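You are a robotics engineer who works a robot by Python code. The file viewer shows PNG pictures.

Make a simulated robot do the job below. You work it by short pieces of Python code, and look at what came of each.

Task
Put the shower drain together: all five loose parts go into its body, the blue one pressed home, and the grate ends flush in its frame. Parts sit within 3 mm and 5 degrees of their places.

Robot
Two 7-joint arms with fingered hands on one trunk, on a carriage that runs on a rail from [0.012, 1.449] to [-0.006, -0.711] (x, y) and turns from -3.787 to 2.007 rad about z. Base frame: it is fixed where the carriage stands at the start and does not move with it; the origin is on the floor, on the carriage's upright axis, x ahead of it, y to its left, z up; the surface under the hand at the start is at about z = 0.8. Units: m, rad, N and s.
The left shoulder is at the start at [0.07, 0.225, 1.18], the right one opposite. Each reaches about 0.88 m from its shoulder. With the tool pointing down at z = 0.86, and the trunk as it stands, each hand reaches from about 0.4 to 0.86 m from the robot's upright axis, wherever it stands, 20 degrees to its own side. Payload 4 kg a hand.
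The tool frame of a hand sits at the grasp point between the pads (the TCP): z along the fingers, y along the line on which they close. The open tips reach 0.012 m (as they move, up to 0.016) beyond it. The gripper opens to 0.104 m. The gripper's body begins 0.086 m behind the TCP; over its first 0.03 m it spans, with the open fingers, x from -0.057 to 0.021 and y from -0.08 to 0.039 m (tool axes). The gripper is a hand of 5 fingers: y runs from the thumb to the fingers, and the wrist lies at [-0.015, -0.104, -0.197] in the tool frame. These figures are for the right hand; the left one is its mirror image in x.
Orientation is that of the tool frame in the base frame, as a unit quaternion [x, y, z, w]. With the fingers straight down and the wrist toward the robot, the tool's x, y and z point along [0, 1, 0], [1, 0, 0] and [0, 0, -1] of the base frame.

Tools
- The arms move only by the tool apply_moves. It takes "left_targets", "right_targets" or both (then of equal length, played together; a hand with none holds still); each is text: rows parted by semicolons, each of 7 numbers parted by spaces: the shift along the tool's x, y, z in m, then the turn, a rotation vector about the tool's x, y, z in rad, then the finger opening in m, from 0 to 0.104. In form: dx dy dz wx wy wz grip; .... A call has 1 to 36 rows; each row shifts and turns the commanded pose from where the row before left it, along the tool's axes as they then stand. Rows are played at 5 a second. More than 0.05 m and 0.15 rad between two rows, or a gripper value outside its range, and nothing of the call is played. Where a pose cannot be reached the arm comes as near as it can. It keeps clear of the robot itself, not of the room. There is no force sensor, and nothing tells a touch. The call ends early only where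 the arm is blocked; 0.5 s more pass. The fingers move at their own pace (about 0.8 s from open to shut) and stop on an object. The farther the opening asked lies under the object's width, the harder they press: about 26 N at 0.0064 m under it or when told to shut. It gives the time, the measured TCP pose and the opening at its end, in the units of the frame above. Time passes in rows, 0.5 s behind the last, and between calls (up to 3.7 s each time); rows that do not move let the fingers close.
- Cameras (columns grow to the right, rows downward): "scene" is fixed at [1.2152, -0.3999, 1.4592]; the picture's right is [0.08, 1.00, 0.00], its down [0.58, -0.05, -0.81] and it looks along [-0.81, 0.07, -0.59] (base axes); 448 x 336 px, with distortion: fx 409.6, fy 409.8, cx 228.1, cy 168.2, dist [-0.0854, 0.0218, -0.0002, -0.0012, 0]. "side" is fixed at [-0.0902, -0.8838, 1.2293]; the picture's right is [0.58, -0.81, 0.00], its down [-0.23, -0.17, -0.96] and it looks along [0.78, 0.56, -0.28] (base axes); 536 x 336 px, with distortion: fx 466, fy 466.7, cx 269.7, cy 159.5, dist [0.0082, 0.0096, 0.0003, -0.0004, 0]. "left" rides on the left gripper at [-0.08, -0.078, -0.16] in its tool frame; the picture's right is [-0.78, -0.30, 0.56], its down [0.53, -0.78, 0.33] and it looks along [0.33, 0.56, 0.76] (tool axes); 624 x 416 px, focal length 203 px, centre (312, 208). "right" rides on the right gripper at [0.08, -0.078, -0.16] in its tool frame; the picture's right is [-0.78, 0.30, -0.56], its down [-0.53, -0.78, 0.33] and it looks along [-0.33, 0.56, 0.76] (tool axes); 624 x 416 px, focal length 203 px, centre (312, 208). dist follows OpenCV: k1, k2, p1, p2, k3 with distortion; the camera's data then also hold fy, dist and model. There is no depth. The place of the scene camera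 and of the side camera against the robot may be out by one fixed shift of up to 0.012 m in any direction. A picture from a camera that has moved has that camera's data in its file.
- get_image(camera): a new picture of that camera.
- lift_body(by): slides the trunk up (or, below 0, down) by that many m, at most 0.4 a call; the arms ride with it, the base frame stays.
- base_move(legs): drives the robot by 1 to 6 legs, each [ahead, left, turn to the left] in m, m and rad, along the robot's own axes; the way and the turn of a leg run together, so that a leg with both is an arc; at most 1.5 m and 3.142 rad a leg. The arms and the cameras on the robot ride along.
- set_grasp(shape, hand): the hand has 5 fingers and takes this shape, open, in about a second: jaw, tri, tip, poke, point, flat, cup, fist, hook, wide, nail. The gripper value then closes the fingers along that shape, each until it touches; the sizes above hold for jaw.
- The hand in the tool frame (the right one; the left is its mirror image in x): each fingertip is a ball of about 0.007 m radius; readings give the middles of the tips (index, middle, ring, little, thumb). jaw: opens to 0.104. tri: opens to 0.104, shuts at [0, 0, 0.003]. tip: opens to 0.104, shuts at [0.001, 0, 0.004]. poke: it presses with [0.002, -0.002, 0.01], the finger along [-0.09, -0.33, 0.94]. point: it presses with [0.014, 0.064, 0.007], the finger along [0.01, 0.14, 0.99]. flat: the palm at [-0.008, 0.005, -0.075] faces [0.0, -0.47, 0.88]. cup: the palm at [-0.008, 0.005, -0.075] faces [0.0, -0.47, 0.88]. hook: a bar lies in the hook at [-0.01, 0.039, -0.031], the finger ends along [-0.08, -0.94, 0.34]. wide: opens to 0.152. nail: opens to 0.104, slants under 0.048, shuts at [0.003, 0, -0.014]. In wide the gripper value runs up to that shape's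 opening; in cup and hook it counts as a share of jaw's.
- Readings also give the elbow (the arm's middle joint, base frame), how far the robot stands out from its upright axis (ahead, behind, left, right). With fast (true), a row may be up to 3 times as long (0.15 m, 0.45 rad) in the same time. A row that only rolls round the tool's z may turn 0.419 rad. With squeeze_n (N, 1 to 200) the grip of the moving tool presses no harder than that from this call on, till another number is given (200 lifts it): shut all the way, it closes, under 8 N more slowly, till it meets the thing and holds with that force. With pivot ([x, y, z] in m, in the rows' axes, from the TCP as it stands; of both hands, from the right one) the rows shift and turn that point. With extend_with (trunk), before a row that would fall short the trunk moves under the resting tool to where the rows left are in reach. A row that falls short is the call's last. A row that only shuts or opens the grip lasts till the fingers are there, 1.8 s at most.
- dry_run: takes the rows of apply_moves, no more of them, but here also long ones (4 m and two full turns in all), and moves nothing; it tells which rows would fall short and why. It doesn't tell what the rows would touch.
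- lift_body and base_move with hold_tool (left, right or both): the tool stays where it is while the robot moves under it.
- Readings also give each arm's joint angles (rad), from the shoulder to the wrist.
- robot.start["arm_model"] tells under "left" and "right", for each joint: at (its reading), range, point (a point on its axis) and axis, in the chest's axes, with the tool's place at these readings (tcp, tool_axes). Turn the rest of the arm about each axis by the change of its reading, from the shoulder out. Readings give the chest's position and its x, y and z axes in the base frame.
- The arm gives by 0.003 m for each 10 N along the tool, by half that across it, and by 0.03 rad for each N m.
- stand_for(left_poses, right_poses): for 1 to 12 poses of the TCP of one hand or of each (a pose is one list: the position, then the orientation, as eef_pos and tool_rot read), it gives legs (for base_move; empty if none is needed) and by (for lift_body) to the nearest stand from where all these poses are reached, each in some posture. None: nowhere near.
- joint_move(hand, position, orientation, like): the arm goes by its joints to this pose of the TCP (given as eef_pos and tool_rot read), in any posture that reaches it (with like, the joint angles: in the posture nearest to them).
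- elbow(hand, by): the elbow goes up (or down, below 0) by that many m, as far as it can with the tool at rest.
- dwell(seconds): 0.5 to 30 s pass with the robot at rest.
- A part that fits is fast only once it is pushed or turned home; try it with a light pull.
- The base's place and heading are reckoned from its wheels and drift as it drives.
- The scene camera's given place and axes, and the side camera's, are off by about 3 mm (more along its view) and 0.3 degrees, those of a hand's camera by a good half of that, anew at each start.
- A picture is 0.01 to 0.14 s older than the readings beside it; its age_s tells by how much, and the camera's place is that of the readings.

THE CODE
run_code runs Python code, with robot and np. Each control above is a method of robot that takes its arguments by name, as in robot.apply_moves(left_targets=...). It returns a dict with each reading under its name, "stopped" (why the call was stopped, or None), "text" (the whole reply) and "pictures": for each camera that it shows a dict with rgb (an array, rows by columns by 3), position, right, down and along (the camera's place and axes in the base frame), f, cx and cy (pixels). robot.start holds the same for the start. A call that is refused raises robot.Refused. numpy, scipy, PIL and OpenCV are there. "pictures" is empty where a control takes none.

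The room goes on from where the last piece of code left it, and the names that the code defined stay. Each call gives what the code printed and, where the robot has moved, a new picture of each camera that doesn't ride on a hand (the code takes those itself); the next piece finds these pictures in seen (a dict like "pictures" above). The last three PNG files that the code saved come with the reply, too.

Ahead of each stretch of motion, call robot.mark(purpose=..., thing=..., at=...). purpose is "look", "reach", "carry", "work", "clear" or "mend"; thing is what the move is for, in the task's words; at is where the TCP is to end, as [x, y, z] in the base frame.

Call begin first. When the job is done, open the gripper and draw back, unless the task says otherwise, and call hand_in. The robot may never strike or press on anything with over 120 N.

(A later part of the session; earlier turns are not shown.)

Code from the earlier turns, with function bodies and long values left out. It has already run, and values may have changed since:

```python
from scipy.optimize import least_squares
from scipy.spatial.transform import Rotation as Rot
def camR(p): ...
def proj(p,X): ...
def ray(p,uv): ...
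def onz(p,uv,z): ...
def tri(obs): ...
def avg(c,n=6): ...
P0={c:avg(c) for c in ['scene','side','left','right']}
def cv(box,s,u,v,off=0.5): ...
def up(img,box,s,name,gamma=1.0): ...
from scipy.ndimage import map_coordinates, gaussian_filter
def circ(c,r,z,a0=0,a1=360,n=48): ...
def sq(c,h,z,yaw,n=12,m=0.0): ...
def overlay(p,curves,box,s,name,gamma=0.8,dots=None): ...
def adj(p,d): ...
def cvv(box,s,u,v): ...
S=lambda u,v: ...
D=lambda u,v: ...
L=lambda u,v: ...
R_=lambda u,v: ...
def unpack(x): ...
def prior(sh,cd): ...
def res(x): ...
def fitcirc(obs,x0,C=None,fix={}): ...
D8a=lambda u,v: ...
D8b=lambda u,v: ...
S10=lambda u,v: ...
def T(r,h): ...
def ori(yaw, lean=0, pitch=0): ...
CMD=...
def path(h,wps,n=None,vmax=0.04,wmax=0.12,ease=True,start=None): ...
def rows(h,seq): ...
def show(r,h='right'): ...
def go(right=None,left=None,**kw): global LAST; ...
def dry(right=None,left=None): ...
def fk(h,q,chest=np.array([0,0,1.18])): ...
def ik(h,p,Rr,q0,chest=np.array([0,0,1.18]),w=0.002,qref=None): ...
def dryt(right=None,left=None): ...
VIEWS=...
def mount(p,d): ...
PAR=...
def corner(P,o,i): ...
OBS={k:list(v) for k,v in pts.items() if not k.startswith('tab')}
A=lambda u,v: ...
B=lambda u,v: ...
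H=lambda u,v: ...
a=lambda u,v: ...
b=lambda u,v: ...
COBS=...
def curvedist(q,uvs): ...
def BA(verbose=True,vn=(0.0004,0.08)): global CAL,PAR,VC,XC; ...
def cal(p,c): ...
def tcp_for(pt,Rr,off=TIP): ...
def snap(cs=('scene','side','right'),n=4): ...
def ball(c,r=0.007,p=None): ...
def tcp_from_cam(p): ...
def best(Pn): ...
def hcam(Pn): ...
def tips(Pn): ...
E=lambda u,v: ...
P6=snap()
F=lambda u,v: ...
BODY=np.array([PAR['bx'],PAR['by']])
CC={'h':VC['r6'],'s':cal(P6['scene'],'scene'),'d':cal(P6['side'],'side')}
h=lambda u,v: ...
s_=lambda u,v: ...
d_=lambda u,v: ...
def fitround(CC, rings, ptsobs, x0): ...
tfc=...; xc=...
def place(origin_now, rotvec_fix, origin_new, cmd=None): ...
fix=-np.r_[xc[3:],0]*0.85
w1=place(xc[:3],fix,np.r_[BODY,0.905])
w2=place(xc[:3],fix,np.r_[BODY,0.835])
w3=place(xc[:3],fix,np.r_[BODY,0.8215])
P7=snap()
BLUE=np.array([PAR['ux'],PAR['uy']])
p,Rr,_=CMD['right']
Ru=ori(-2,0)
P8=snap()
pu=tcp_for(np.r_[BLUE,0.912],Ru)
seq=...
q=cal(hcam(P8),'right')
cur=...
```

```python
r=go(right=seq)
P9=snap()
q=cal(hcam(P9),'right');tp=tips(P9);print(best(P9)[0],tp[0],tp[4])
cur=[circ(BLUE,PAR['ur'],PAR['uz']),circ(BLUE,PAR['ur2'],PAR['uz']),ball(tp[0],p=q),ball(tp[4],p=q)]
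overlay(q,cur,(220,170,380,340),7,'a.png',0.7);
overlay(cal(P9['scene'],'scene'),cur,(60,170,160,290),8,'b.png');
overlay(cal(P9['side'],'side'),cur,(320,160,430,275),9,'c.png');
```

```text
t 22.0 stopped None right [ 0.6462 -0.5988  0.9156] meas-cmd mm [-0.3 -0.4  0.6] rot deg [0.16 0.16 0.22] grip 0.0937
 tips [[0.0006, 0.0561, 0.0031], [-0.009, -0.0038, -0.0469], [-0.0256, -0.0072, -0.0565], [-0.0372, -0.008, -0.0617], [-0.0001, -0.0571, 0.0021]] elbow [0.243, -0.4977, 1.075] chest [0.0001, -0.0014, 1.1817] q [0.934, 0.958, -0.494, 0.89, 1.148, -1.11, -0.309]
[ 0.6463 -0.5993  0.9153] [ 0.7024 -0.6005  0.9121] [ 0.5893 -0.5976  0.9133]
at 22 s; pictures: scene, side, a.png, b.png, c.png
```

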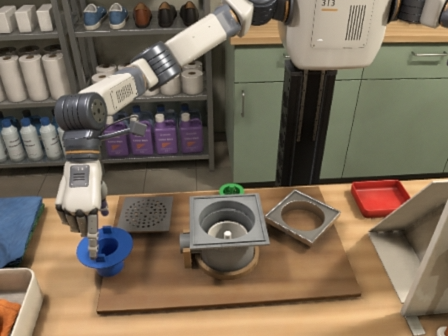

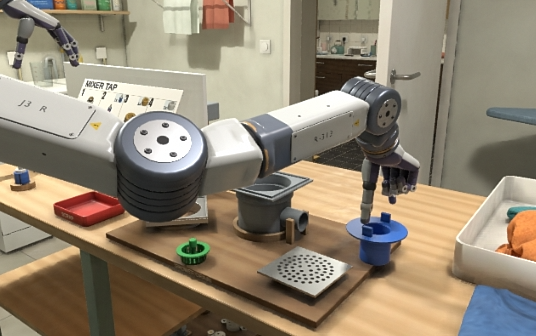

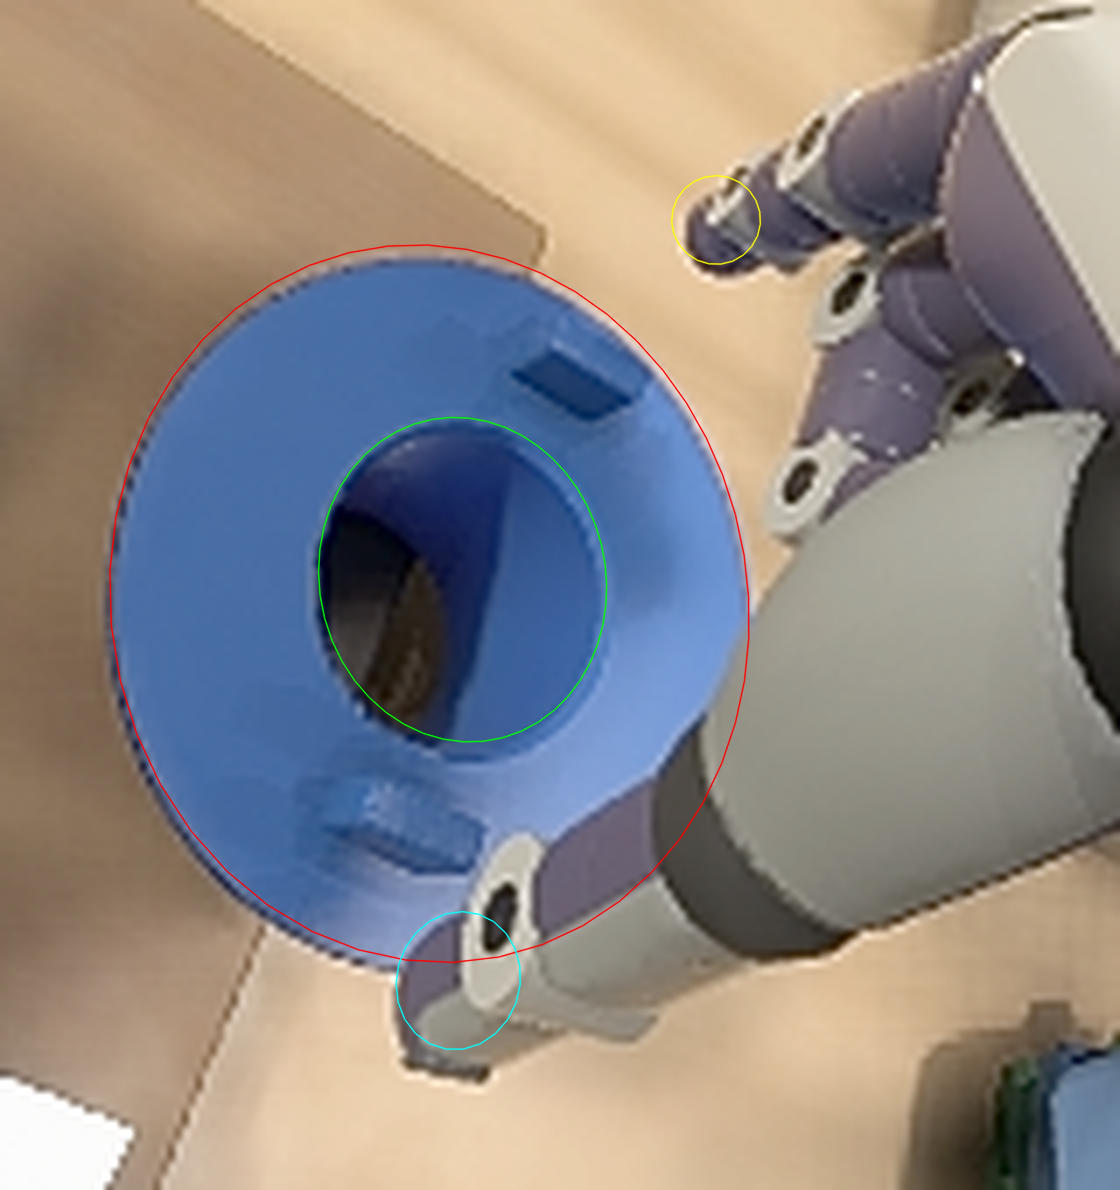

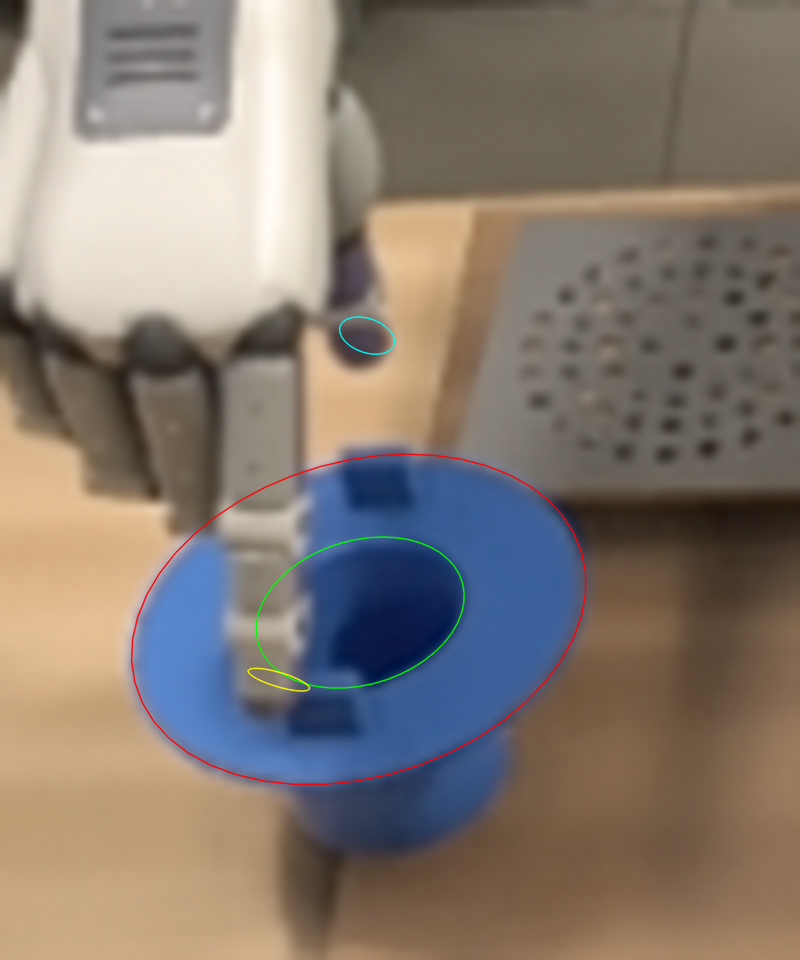

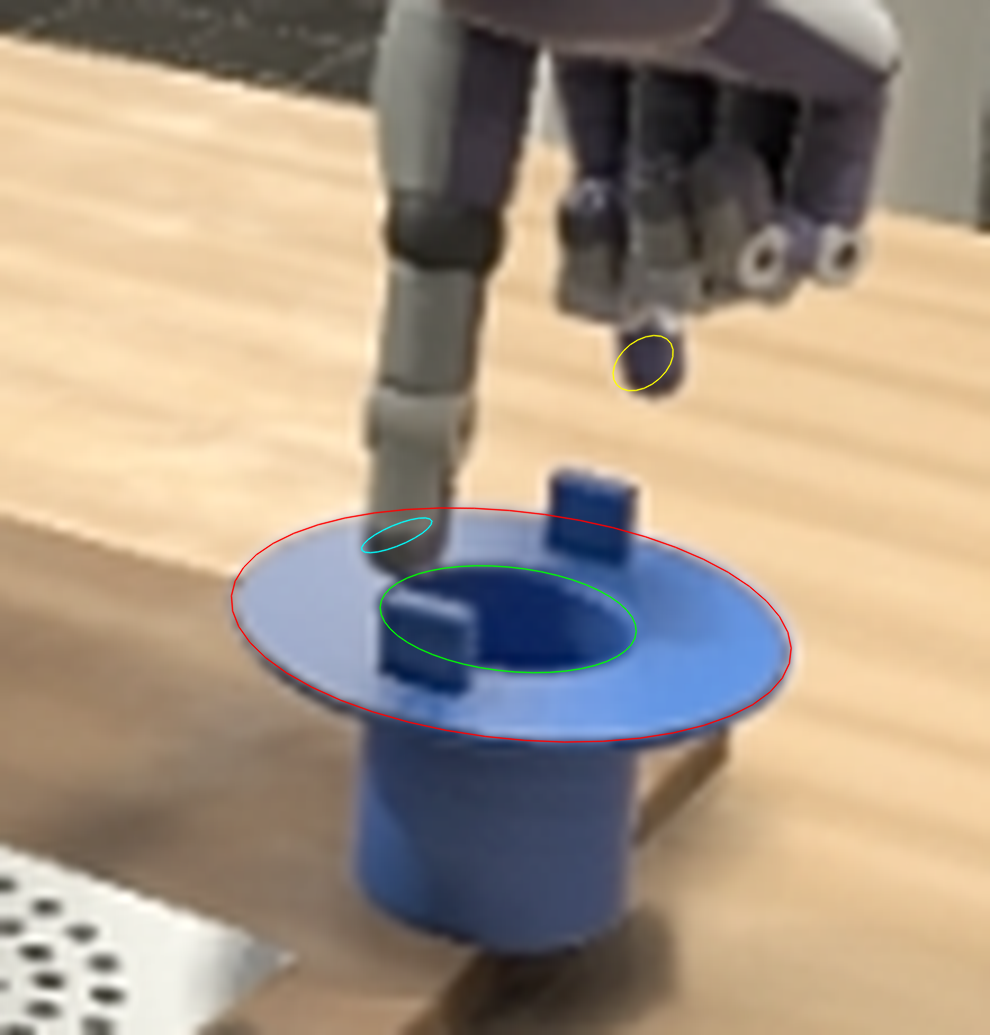

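```python
VIEWS['r9']=('right',hcam(P9));VIEWS['r8']=('right',hcam(P8))
G=lambda u,v:('r9',cvv((220,170),7,u,v));G8=lambda u,v:('r8',cvv((200,170),7,u,v))
COBS['blue']+=[G(106,600),G(420,258),G(650,368),G(747,590),G(200,870),G(380,970),G(190,380)]
COBS['bluehole']+=[G(317,590),G(455,427),G(603,600),G(465,759),G(360,707)]
COBS['bore']+=[G8(280,560),G8(570,199),G8(895,560),G8(610,969),G8(400,870),G8(350,330),G8(780,910)]
BA(vn=(0.0006,0.07));BLUE=np.array([PAR['ux'],PAR['uy']]);BODY=np.array([PAR['bx'],PAR['by']])
hq=VC['r9'];sq_=cal(P9['scene'],'scene');dq=cal(P9['side'],'side')
h=lambda u,v:(hq,cvv((220,170),7,u,v));s_=lambda u,v:(sq_,cvv((60,170),8,u,v));d_=lambda u,v:(dq,cvv((320,160),9,u,v))
for k,o in {'far in bl':[h(510,371),d_(547,548)],'far in br':[h(590,421),d_(627,566)],'far in tl':[h(549,350),d_(551,475)],'far in tr':[h(636,401),d_(632,490)],
 'near out bl':[h(328,820),d_(381,675)],'near out br':[h(418,873),d_(465,693)],'near out tr':[h(463,872),d_(470,615)],
 'idx':[h(722,237),s_(263,688),d_(652,364)],'thumb':[h(455,1005),s_(359,338),d_(407,537)]}.items():print(k,*tri(o))
print(tips(P9)[[0,4]])
def box3(c,yaw,x0,x1,hw,z0,z1):
    k=np.array([[x0,-hw,z0],[x1,-hw,z0],[x1,hw,z0],[x0,hw,z0],[x0,-hw,z0],[x0,-hw,z1],[x1,-hw,z1],[x1,hw,z1],[x0,hw,z1],[x0,-hw,z1]])
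    return Rot.from_euler('z',yaw,degrees=True).apply(k)+np.r_[c,0]
cur=[box3(BLUE,-2,.034,.040,.009,PAR['uz'],PAR['uz']+.016),box3(BLUE,178,.034,.040,.009,PAR['uz'],PAR['uz']+.016),circ(BLUE,PAR['ur'],PAR['uz'])]
overlay(hq,cur,(240,200,340,310),11,'a.png',0.7);
overlay(VC['side'],cur,(340,200,415,270),14,'b.png',0.7);
overlay(VC['scene'],cur,(70,215,145,285),14,'c.png',0.7);
```

```text
rms 0.8529201569049684 shift [-0.0003 -0.0061  0.0028]
scene [-0.5876 -0.7403  0.6348] [-0.0525  0.1365 -0.0281]
side [ 0.7657 -0.3882  0.5136] [-0.0425 -0.0678  0.0262]
left [-0.0717 -0.191  -0.5841] [-0.0193 -0.0018  0.1281]
right [-1.5207 -1.2743  0.3073] [-0.076  -0.0094  0.0201]
left [-0.0136 -0.0361 -0.1039] [-0.005  -0.0005  0.0259]
right [ 0.0816  0.2722 -0.1197] [-0.0575 -0.0069  0.0264]
r2 [-0.2579 -0.0618 -0.0053] [ 0.0107  0.011  -0.0163]
r3 [ 0.1602  0.0723 -0.0061] [-0.0034  0.0039 -0.0004]
r6 [-0.0417  0.1377  0.0953] [-0.0095 -0.0048 -0.0072]
r9 [ 0.0951 -0.6705  0.0906] [0.0231 0.0032 0.001 ]
r8 [-0.2686 -0.126   0.0022] [ 0.0075 -0.0088  0.003 ]
{'bx': 0.6318, 'by': -0.3571, 'bz': 0.9179, 'bh': 0.0718, 'byaw': -0.0059, 'br': 0.0546, 'fx': 0.5555, 'fy': -0.1813, 'fz': 0.8462, 'fh': 0.0619, 'fyaw': 0.7764, 'fr': 0.0493, 'fz2': 0.8433, 'gx': 0.5108, 'gy': -0.532, 'gz': 0.8346, 'gh': 0.0577, 'gyaw': -0.0596, 'cx': 0.715, 'cy': -0.1369, 'cz': 0.866, 'cr': 0.0409, 'cpz': 0.871, 'ux': 0.6452, 'uy': -0.5969, 'uz': 0.8747, 'ur': 0.0544, 'ur2': 0.0251, 'nx': 0.4502, 'ny': -0.3305, 'nz': 0.8361, 'nr': 0.03, 'nr2': 0.0204, 'npz': 0.8553}
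far in bl [ 0.6814 -0.5901  0.875 ] [array([-0.1,  0. ]), array([ 0., -0.])]
far in br [ 0.681  -0.6072  0.8754] [array([ 0.3, -0.1]), array([-0.1,  0.1])]
far in tl [ 0.68   -0.5896  0.8912] [array([ 0.7, -0.2]), array([-0.4,  0.2])]
far in tr [ 0.68   -0.6068  0.892 ] [array([ 0.9, -0.2]), array([-0.5,  0.3])]
near out bl [ 0.606  -0.5883  0.8754] [array([-0.5,  0.1]), array([ 0.3, -0.1])]
near out br [ 0.6049 -0.6048  0.8761] [array([ 0.9, -0.2]), array([-0.5,  0.2])]
near out tr [ 0.6049 -0.6043  0.8919] [array([ 1.4, -0.4]), array([-0.7,  0.3])]
idx [ 0.7024 -0.6024  0.9112] [array([ 0.5, -0.2]), array([ 0.6, -0.2]), array([0.4, 0.3])]
thumb [ 0.588  -0.5986  0.9126] [array([ 1.5, -0.4]), array([ 0.3, -0.1]), array([-0.3,  0.3])]
[[ 0.7024 -0.6005  0.9121]
 [ 0.5893 -0.5976  0.9133]]
at 22 s; pictures: a.png, b.png, c.png
```

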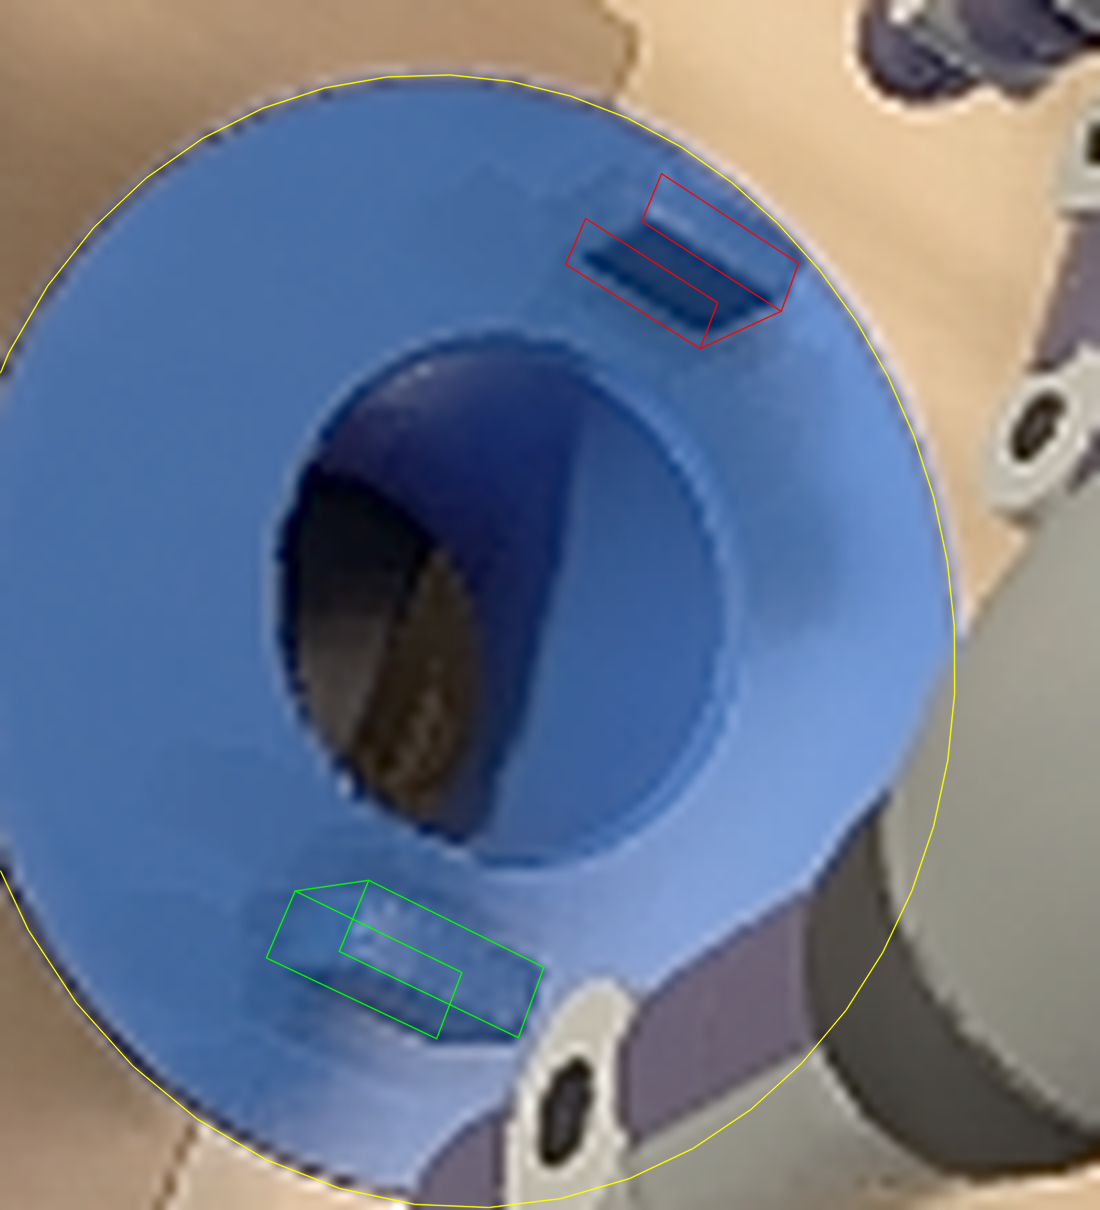

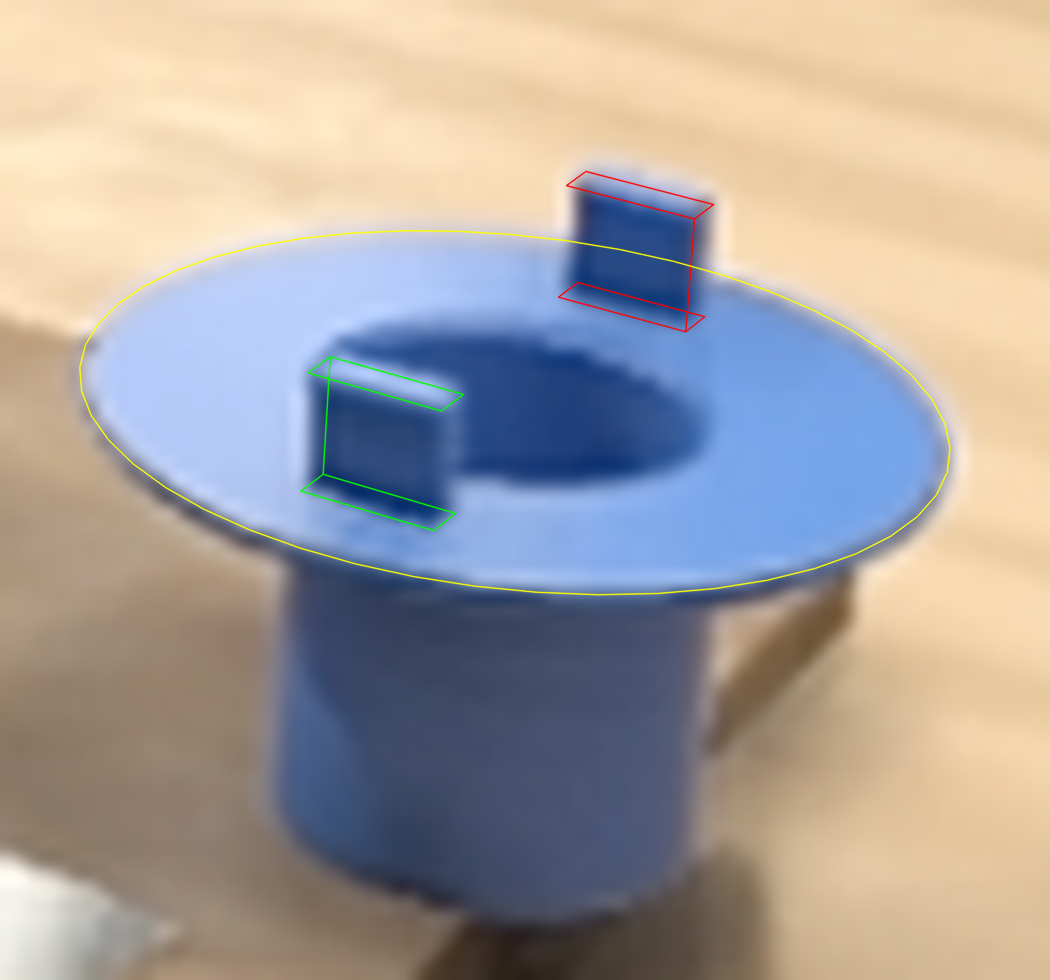

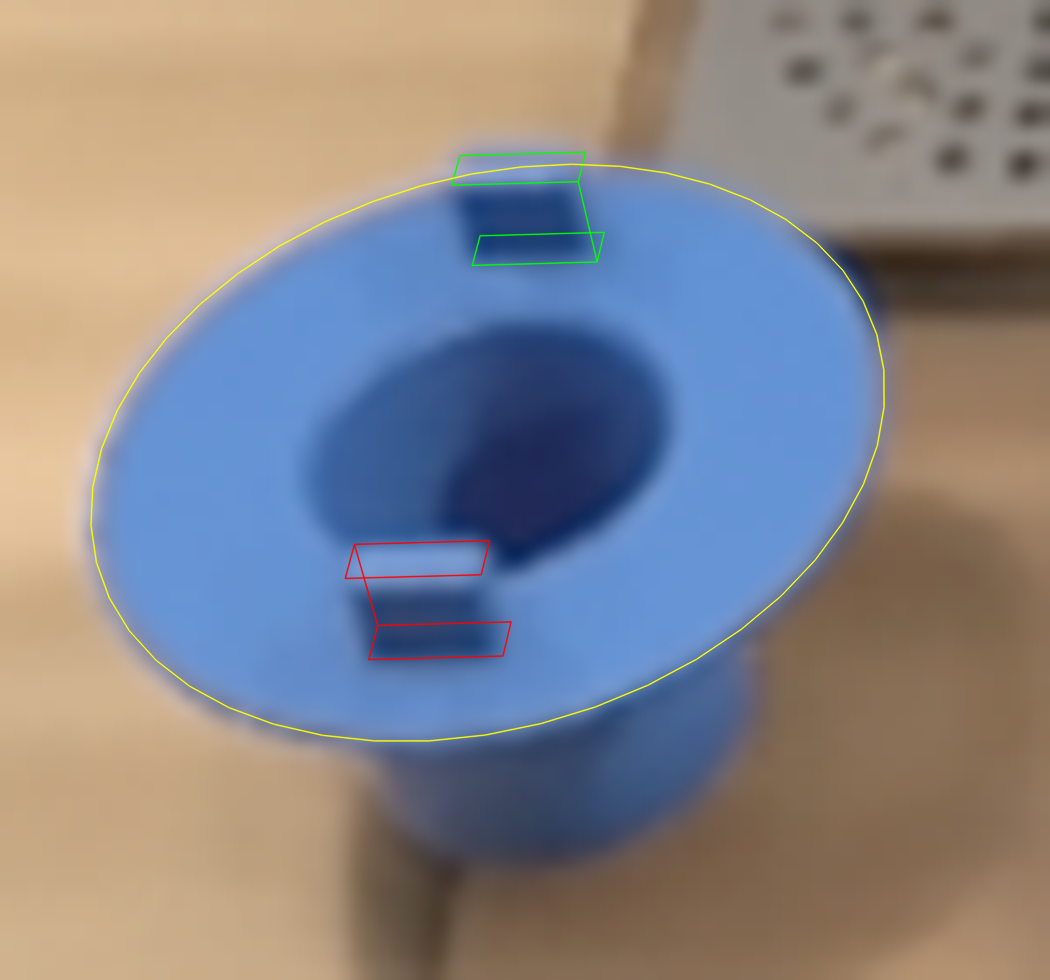

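```python
pg=CMD['right'][0]+[-0.0003,0.0024,-0.0283]
seq=path('right',[(pg+[0,0,0.012],Ru,0.094),(pg,Ru,0.094)],n=4)+[(pg,Ru,0.0)]
r=go(right=seq,squeeze_n=14)
P10=snap()
q=cal(hcam(P10),'right');tp=tips(P10);print(best(P10)[0],tp[0],tp[4])
def bluecur(c,z,yaw=-1.7):return [box3(c,yaw,.0345,.0405,.0085,z,z+.016),box3(c,yaw+180,.0345,.0405,.0085,z,z+.016),circ(c,PAR['ur'],z)]
cur=bluecur(BLUE,PAR['uz'])
overlay(q,cur+[ball(tp[0],p=q),ball(tp[4],p=q)],(230,170,390,330),7,'a.png',0.7);
overlay(cal(P10['scene'],'scene'),cur,(60,190,160,290),8,'b.png');
overlay(cal(P10['side'],'side'),cur,(320,175,430,275),9,'c.png');
```

```text
t 24.3 stopped None right [ 0.6461 -0.5955  0.8861] meas-cmd mm [-0.1  0.5 -0.6] rot deg [0.   0.16 0.22] grip 0.0806
 tips [[0.0004, 0.0445, 0.0042], [-0.0093, -0.004, -0.0527], [-0.0258, -0.0074, -0.06], [-0.036, -0.0069, -0.066], [-0.0001, -0.0457, 0.0033]] elbow [0.2419, -0.4956, 1.068] chest [0.0007, 0.0003, 1.1779] q [0.908, 0.956, -0.545, 0.874, 1.189, -1.042, -0.312]
[ 0.6467 -0.5956  0.8862] [ 0.6911 -0.5967  0.882 ] [ 0.601  -0.5943  0.883 ]
at 24 s; pictures: scene, side, a.png, b.png, c.png
```

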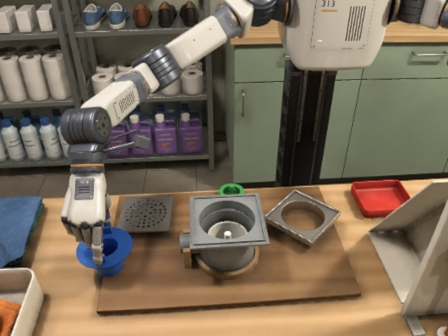

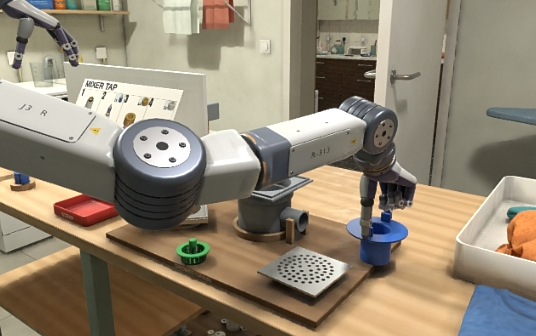

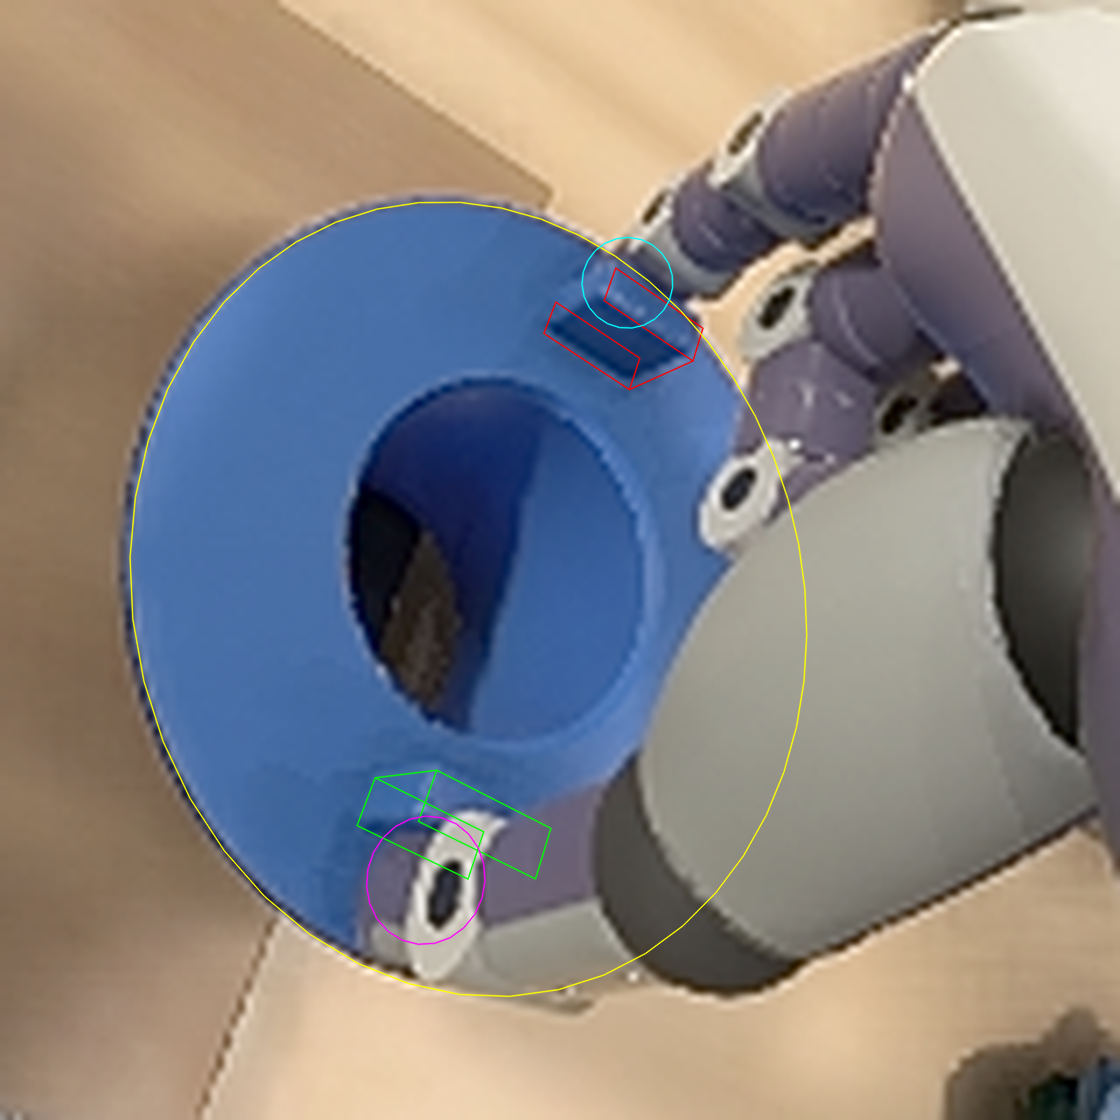

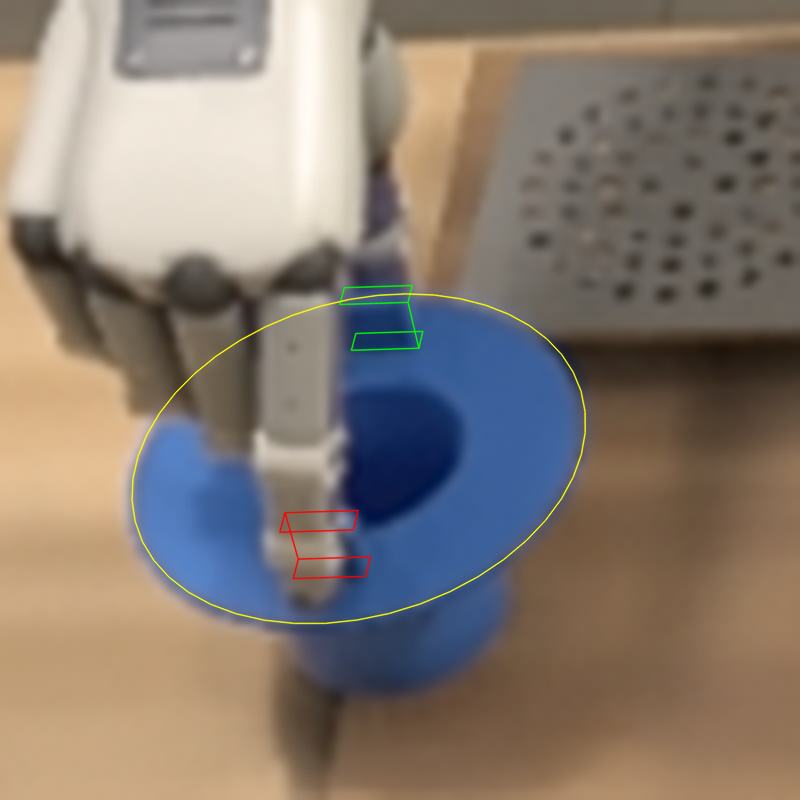

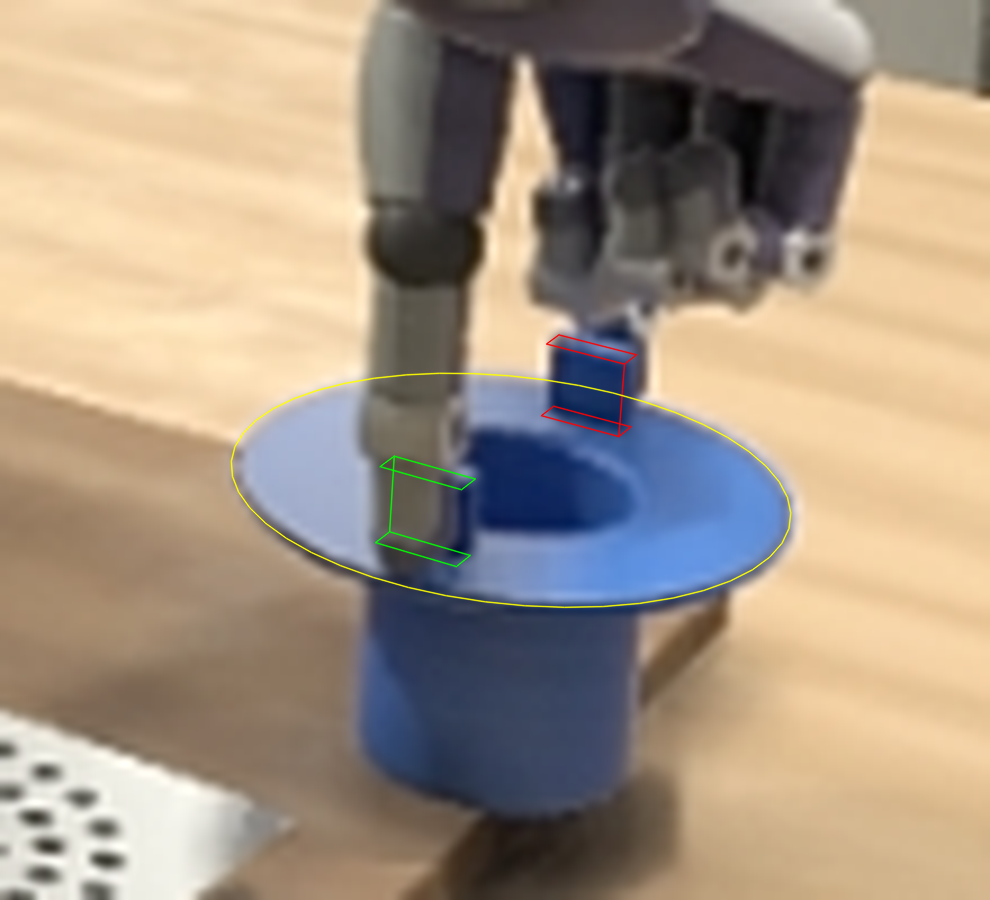

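```python
Ru2=ori(-0.6,0)
o_now=np.r_[BLUE+[0.0005,0],PAR['uz']]
offu=Ru.inv().apply(o_now-pg)
W=lambda x,y,z,Rr=Ru2:(tcp_for([x,y,z],Rr,offu),Rr,0)
robot.mark(purpose='carry',thing='blue insert',at=W(*BODY,0.898)[0].tolist())
seq=path('right',[W(*o_now[:2],0.905,Ru),W(0.643,-0.575,0.975,Ru),W(0.638,-0.48,1.003),W(BODY[0],BODY[1]-0.02,0.998),W(*BODY,0.97),W(*BODY,0.936)],vmax=0.028)
print(len(seq));dry(right=seq)
r=go(right=seq)
P11=snap(n=6)
q=cal(hcam(P11),'right');print(best(P11)[0])
cur=[circ(BODY,PAR['ur'],.936),circ(BODY,PAR['ur2'],.936),circ(BODY,PAR['br'],PAR['bz']),sq(BODY,PAR['bh'],PAR['bz'],PAR['byaw'])]
up(q['rgb'],(190,160,390,350),6,'a.png',0.7);
up(P11['scene']['rgb'],(180,170,280,260),11,'b.png',.8);
up(P11['side']['rgb'],(210,140,320,215),12,'c.png',.8);
```

```text
17
every row is in reach
right fingertips at the last pose, as now bent (base frame): [[0.677, -0.356, 0.943], [0.628, -0.365, 1.0], [0.625, -0.381, 1.008], [0.625, -0.392, 1.014], [0.586, -0.355, 0.945]]
t 28.2 stopped None right [ 0.6329 -0.3565  0.9491] meas-cmd mm [ 0.5 -0.3  1.1] rot deg [ 0.08 -0.08 -0.05] grip 0.0806
 tips [[0.0004, 0.0445, 0.0042], [-0.009, -0.0019, -0.0587], [-0.0254, -0.0044, -0.0652], [-0.0367, -0.0064, -0.0698], [-0.0001, -0.0457, 0.0033]] elbow [0.2447, -0.4856, 1.0478] chest [-0.0004, -0.0003, 1.1795] q [0.862, 0.922, -0.648, 1.635, 0.881, -1.307, 0.457]
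[ 0.6325 -0.3568  0.9486]
at 28 s; pictures: scene, side, a.png, b.png, c.png
```

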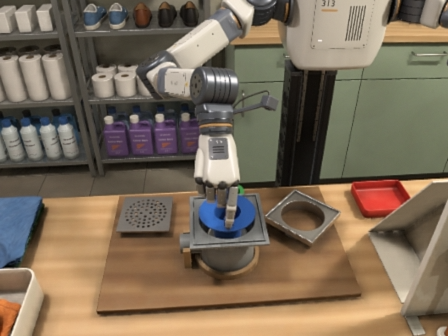

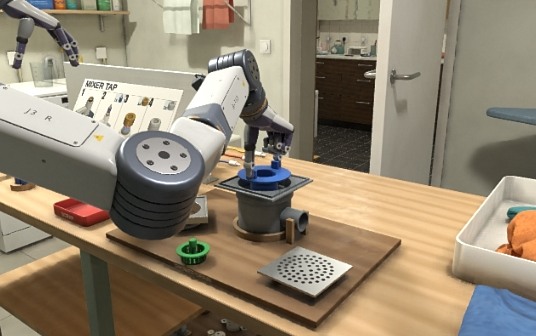

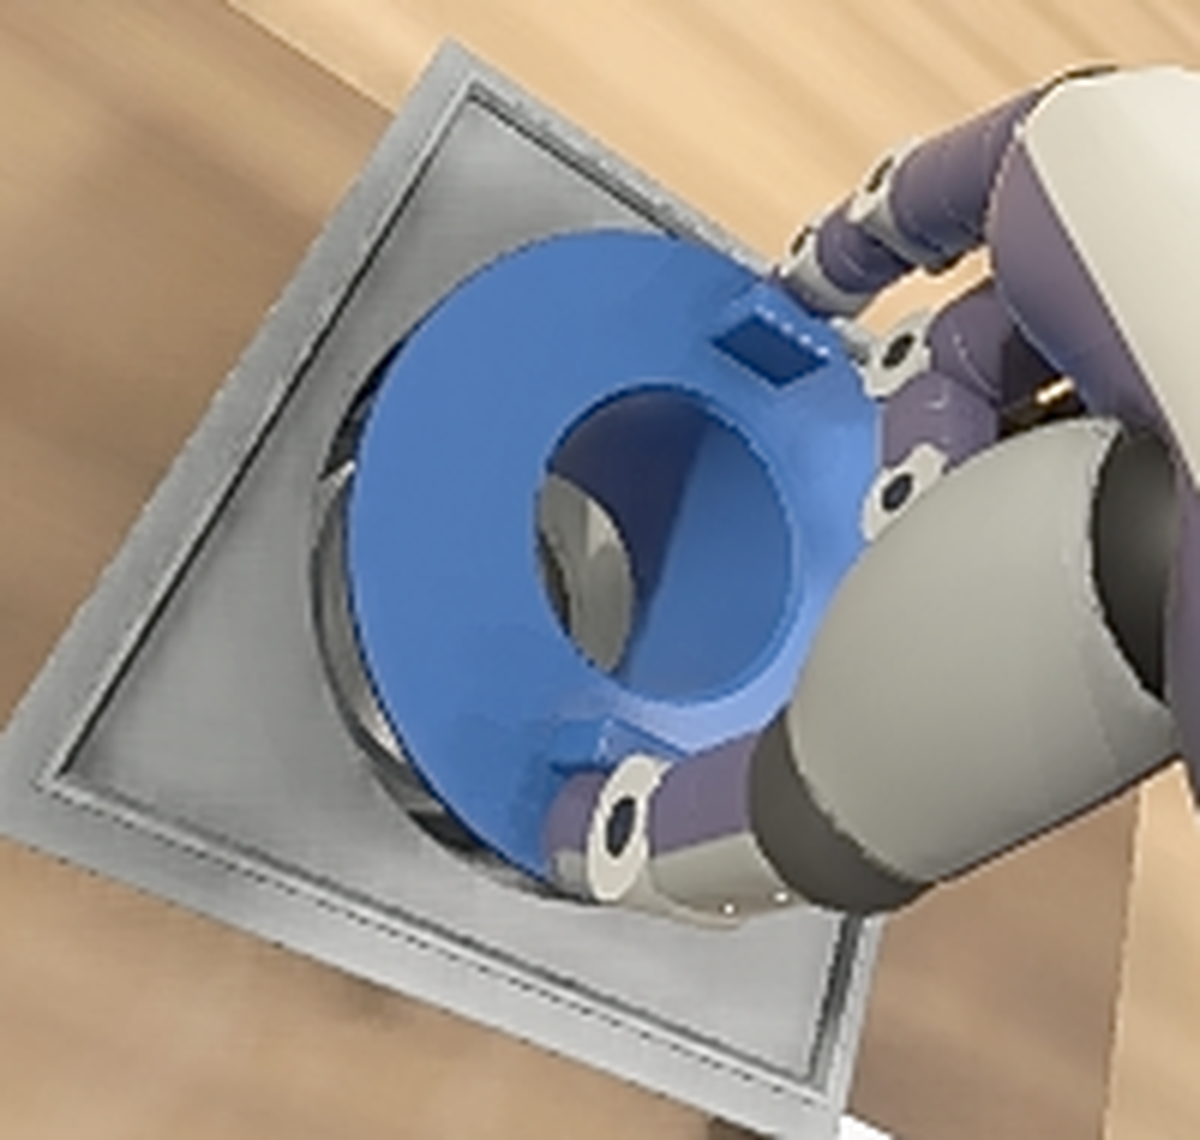

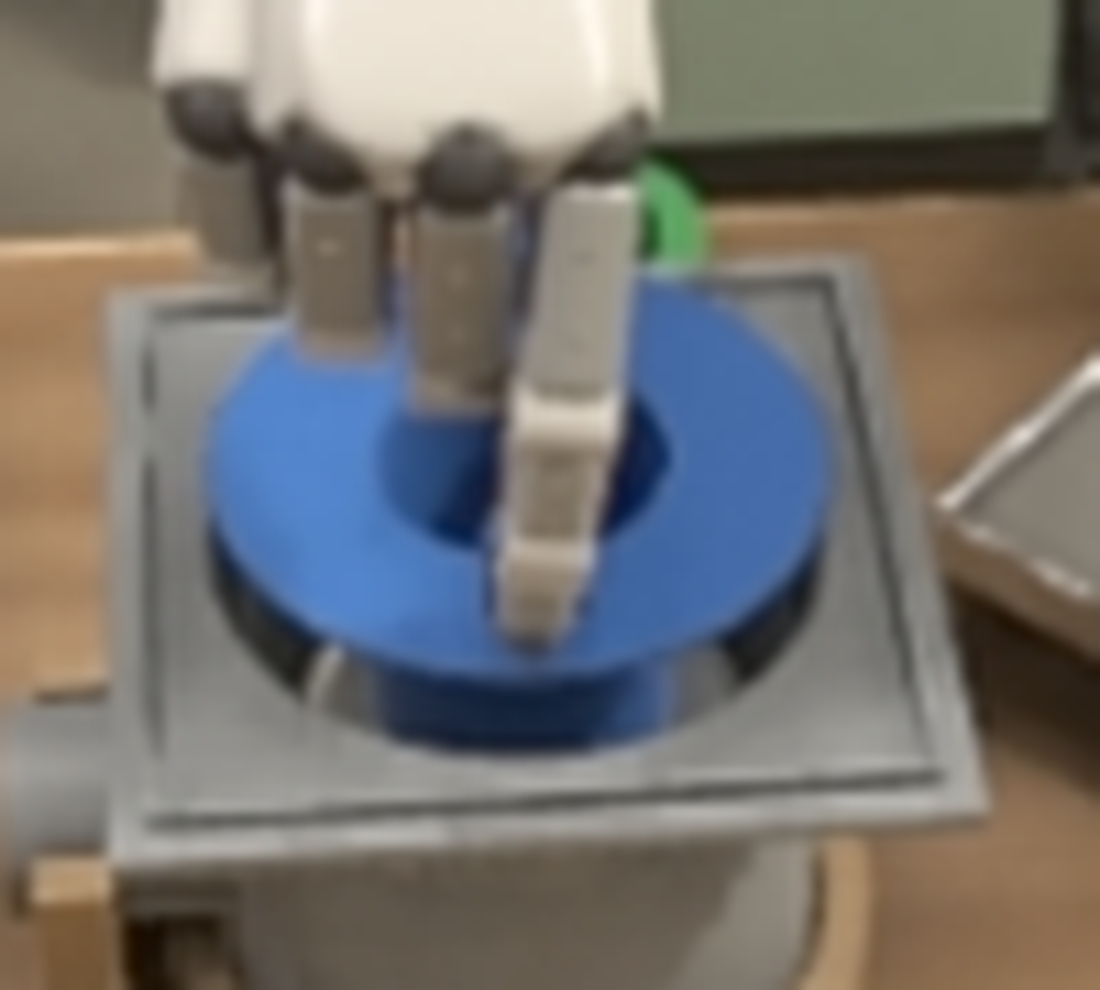

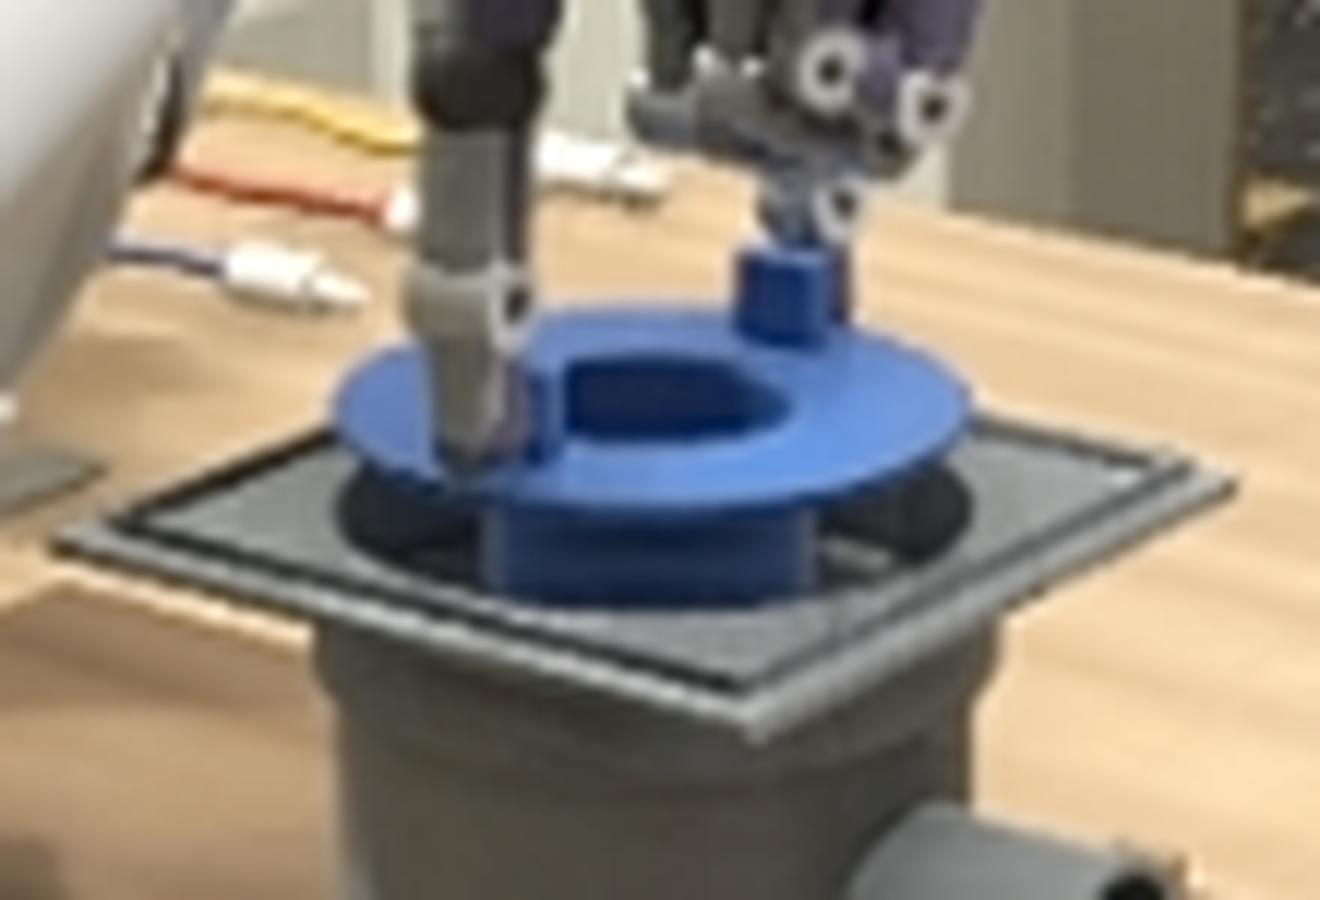

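```python
def snapedge(p,uvs,curve,w=1.6,feat=None,sig=0.5):
    # move rough points to the strongest edge along the curve's normal
    img=p['rgb'].astype(float) if feat is None else feat(p['rgb'].astype(float))[...,None]
    img=gaussian_filter(img,(sig,sig,0))
    q=proj(p,curve);out=[]
    for uv in uvs:
        i=min(np.linalg.norm(q-uv,axis=1).argmin(),len(q)-2);t=q[i+1]-q[i];t/=np.linalg.norm(t);n=np.array([-t[1],t[0]])
        s=np.arange(-w-.5,w+.51,0.1);prof=0
        for k in(-1.5,-.75,0,.75,1.5):
            xy=uv+s[:,None]*n+k*t-0.5
            prof=prof+np.stack([map_coordinates(img[...,c],[xy[:,1],xy[:,0]],order=3,prefilter=False,mode='nearest') for c in range(img.shape[2])],1)
        g=np.linalg.norm(prof[10:]-prof[:-10],axis=1);out.append(uv+s[5:-5][g.argmax()]*n)
    return np.array(out)
CC={'h':cal(hcam(P11),'right'),'s':cal(P11['scene'],'scene'),'d':cal(P11['side'],'side')}
h=lambda u,v:('h',cvv((190,160),6,u,v));s_=lambda u,v:('s',cvv((180,170),11,u,v));d_=lambda u,v:('d',cvv((210,140),12,u,v))
def refine(CC,obs,curve,**k):return [(v,snapedge(CC[v],[uv],curve,**k)[0]) for v,uv in obs]
bl=lambda a:a[...,2]-a[...,0]
fl=[h(350,530),h(365,430),h(440,305),h(520,245),h(600,229),h(700,245),h(385,700),h(440,800),h(510,862),h(872,385),
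    s_(207,465),s_(240,365),s_(832,465),s_(790,350),s_(710,295),s_(260,590),s_(780,590),d_(332,410),d_(380,360),d_(620,309),d_(900,348),d_(974,410),d_(400,478),d_(900,478)]
ho=[h(535,530),h(570,425),h(660,385),h(760,430),h(799,560),h(770,670),h(690,709),h(600,675),s_(378,465),s_(672,455),s_(440,535),s_(630,520)]
fl=refine(CC,fl,circ(BODY,.0544,.937,n=361),feat=bl,w=1);ho=refine(CC,ho,circ(BODY,.025,.937,n=361),w=.6)
xb,tfb=fitround(CC,[(.0544,0,fl),(.0251,0,ho)],[],np.r_[BODY,.937])
bo=[h(310,560),h(330,450),h(370,370),h(335,700),h(400,805),h(480,868),h(560,899),s_(215,570),s_(270,680),s_(400,748),s_(530,765),s_(680,730),s_(790,645),s_(826,545),d_(335,520),d_(400,572),d_(650,610),d_(880,585),d_(974,515)]
bo=refine(CC,bo,circ(BODY,.0546,.918,n=361),w=.8)
print(fitcirc(bo,[*BODY,.918,.0546],C=CC),fitcirc(bo,[*BODY,.918,.0546],C=CC,fix={'z':PAR['bz']}),fitcirc(fl,[*BODY,.937,.0546],C=CC))
for v in 'hsd':
    print(v,fitcirc([o for o in fl if o[0]==v],[*BODY,.937,.0546],C=CC,fix={'z':xb[2]})[0],fitcirc([o for o in bo if o[0]==v],[*BODY,.918,.0546],C=CC,fix={'z':PAR['bz']})[0])
print(BODY)
overlay(CC['h'],[tfb(circ((0,0),.0544,0)),tfb(circ((0,0),.025,0)),circ(BODY,PAR['br'],PAR['bz']),sq(BODY,PAR['bh'],PAR['bz'],PAR['byaw'])],(190,160,390,350),6,'a.png',dots=[uv for v,uv in fl+ho+bo if v=='h']);
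```

```text
origin [ 0.6316 -0.3572  0.9364] tilt deg [0.0364 0.1916] rms 0.52
(array([ 0.6318, -0.3575,  0.9184,  0.0546]), np.float64(0.31)) (array([ 0.6318, -0.3574,  0.9179,  0.0544]), np.float64(0.33)) (array([ 0.6315, -0.357 ,  0.9365,  0.054 ]), np.float64(0.16))
h [ 0.6315 -0.3573  0.9364  0.0542] [ 0.6317 -0.3576  0.9179  0.0546]
s [ 0.6319 -0.357   0.9364  0.054 ] [ 0.632  -0.3574  0.9179  0.0544]
d [ 0.6319 -0.3566  0.9364  0.0536] [ 0.6332 -0.3565  0.9179  0.0539]
[ 0.6318 -0.3571]
at 28 s; pictures: a.png
```

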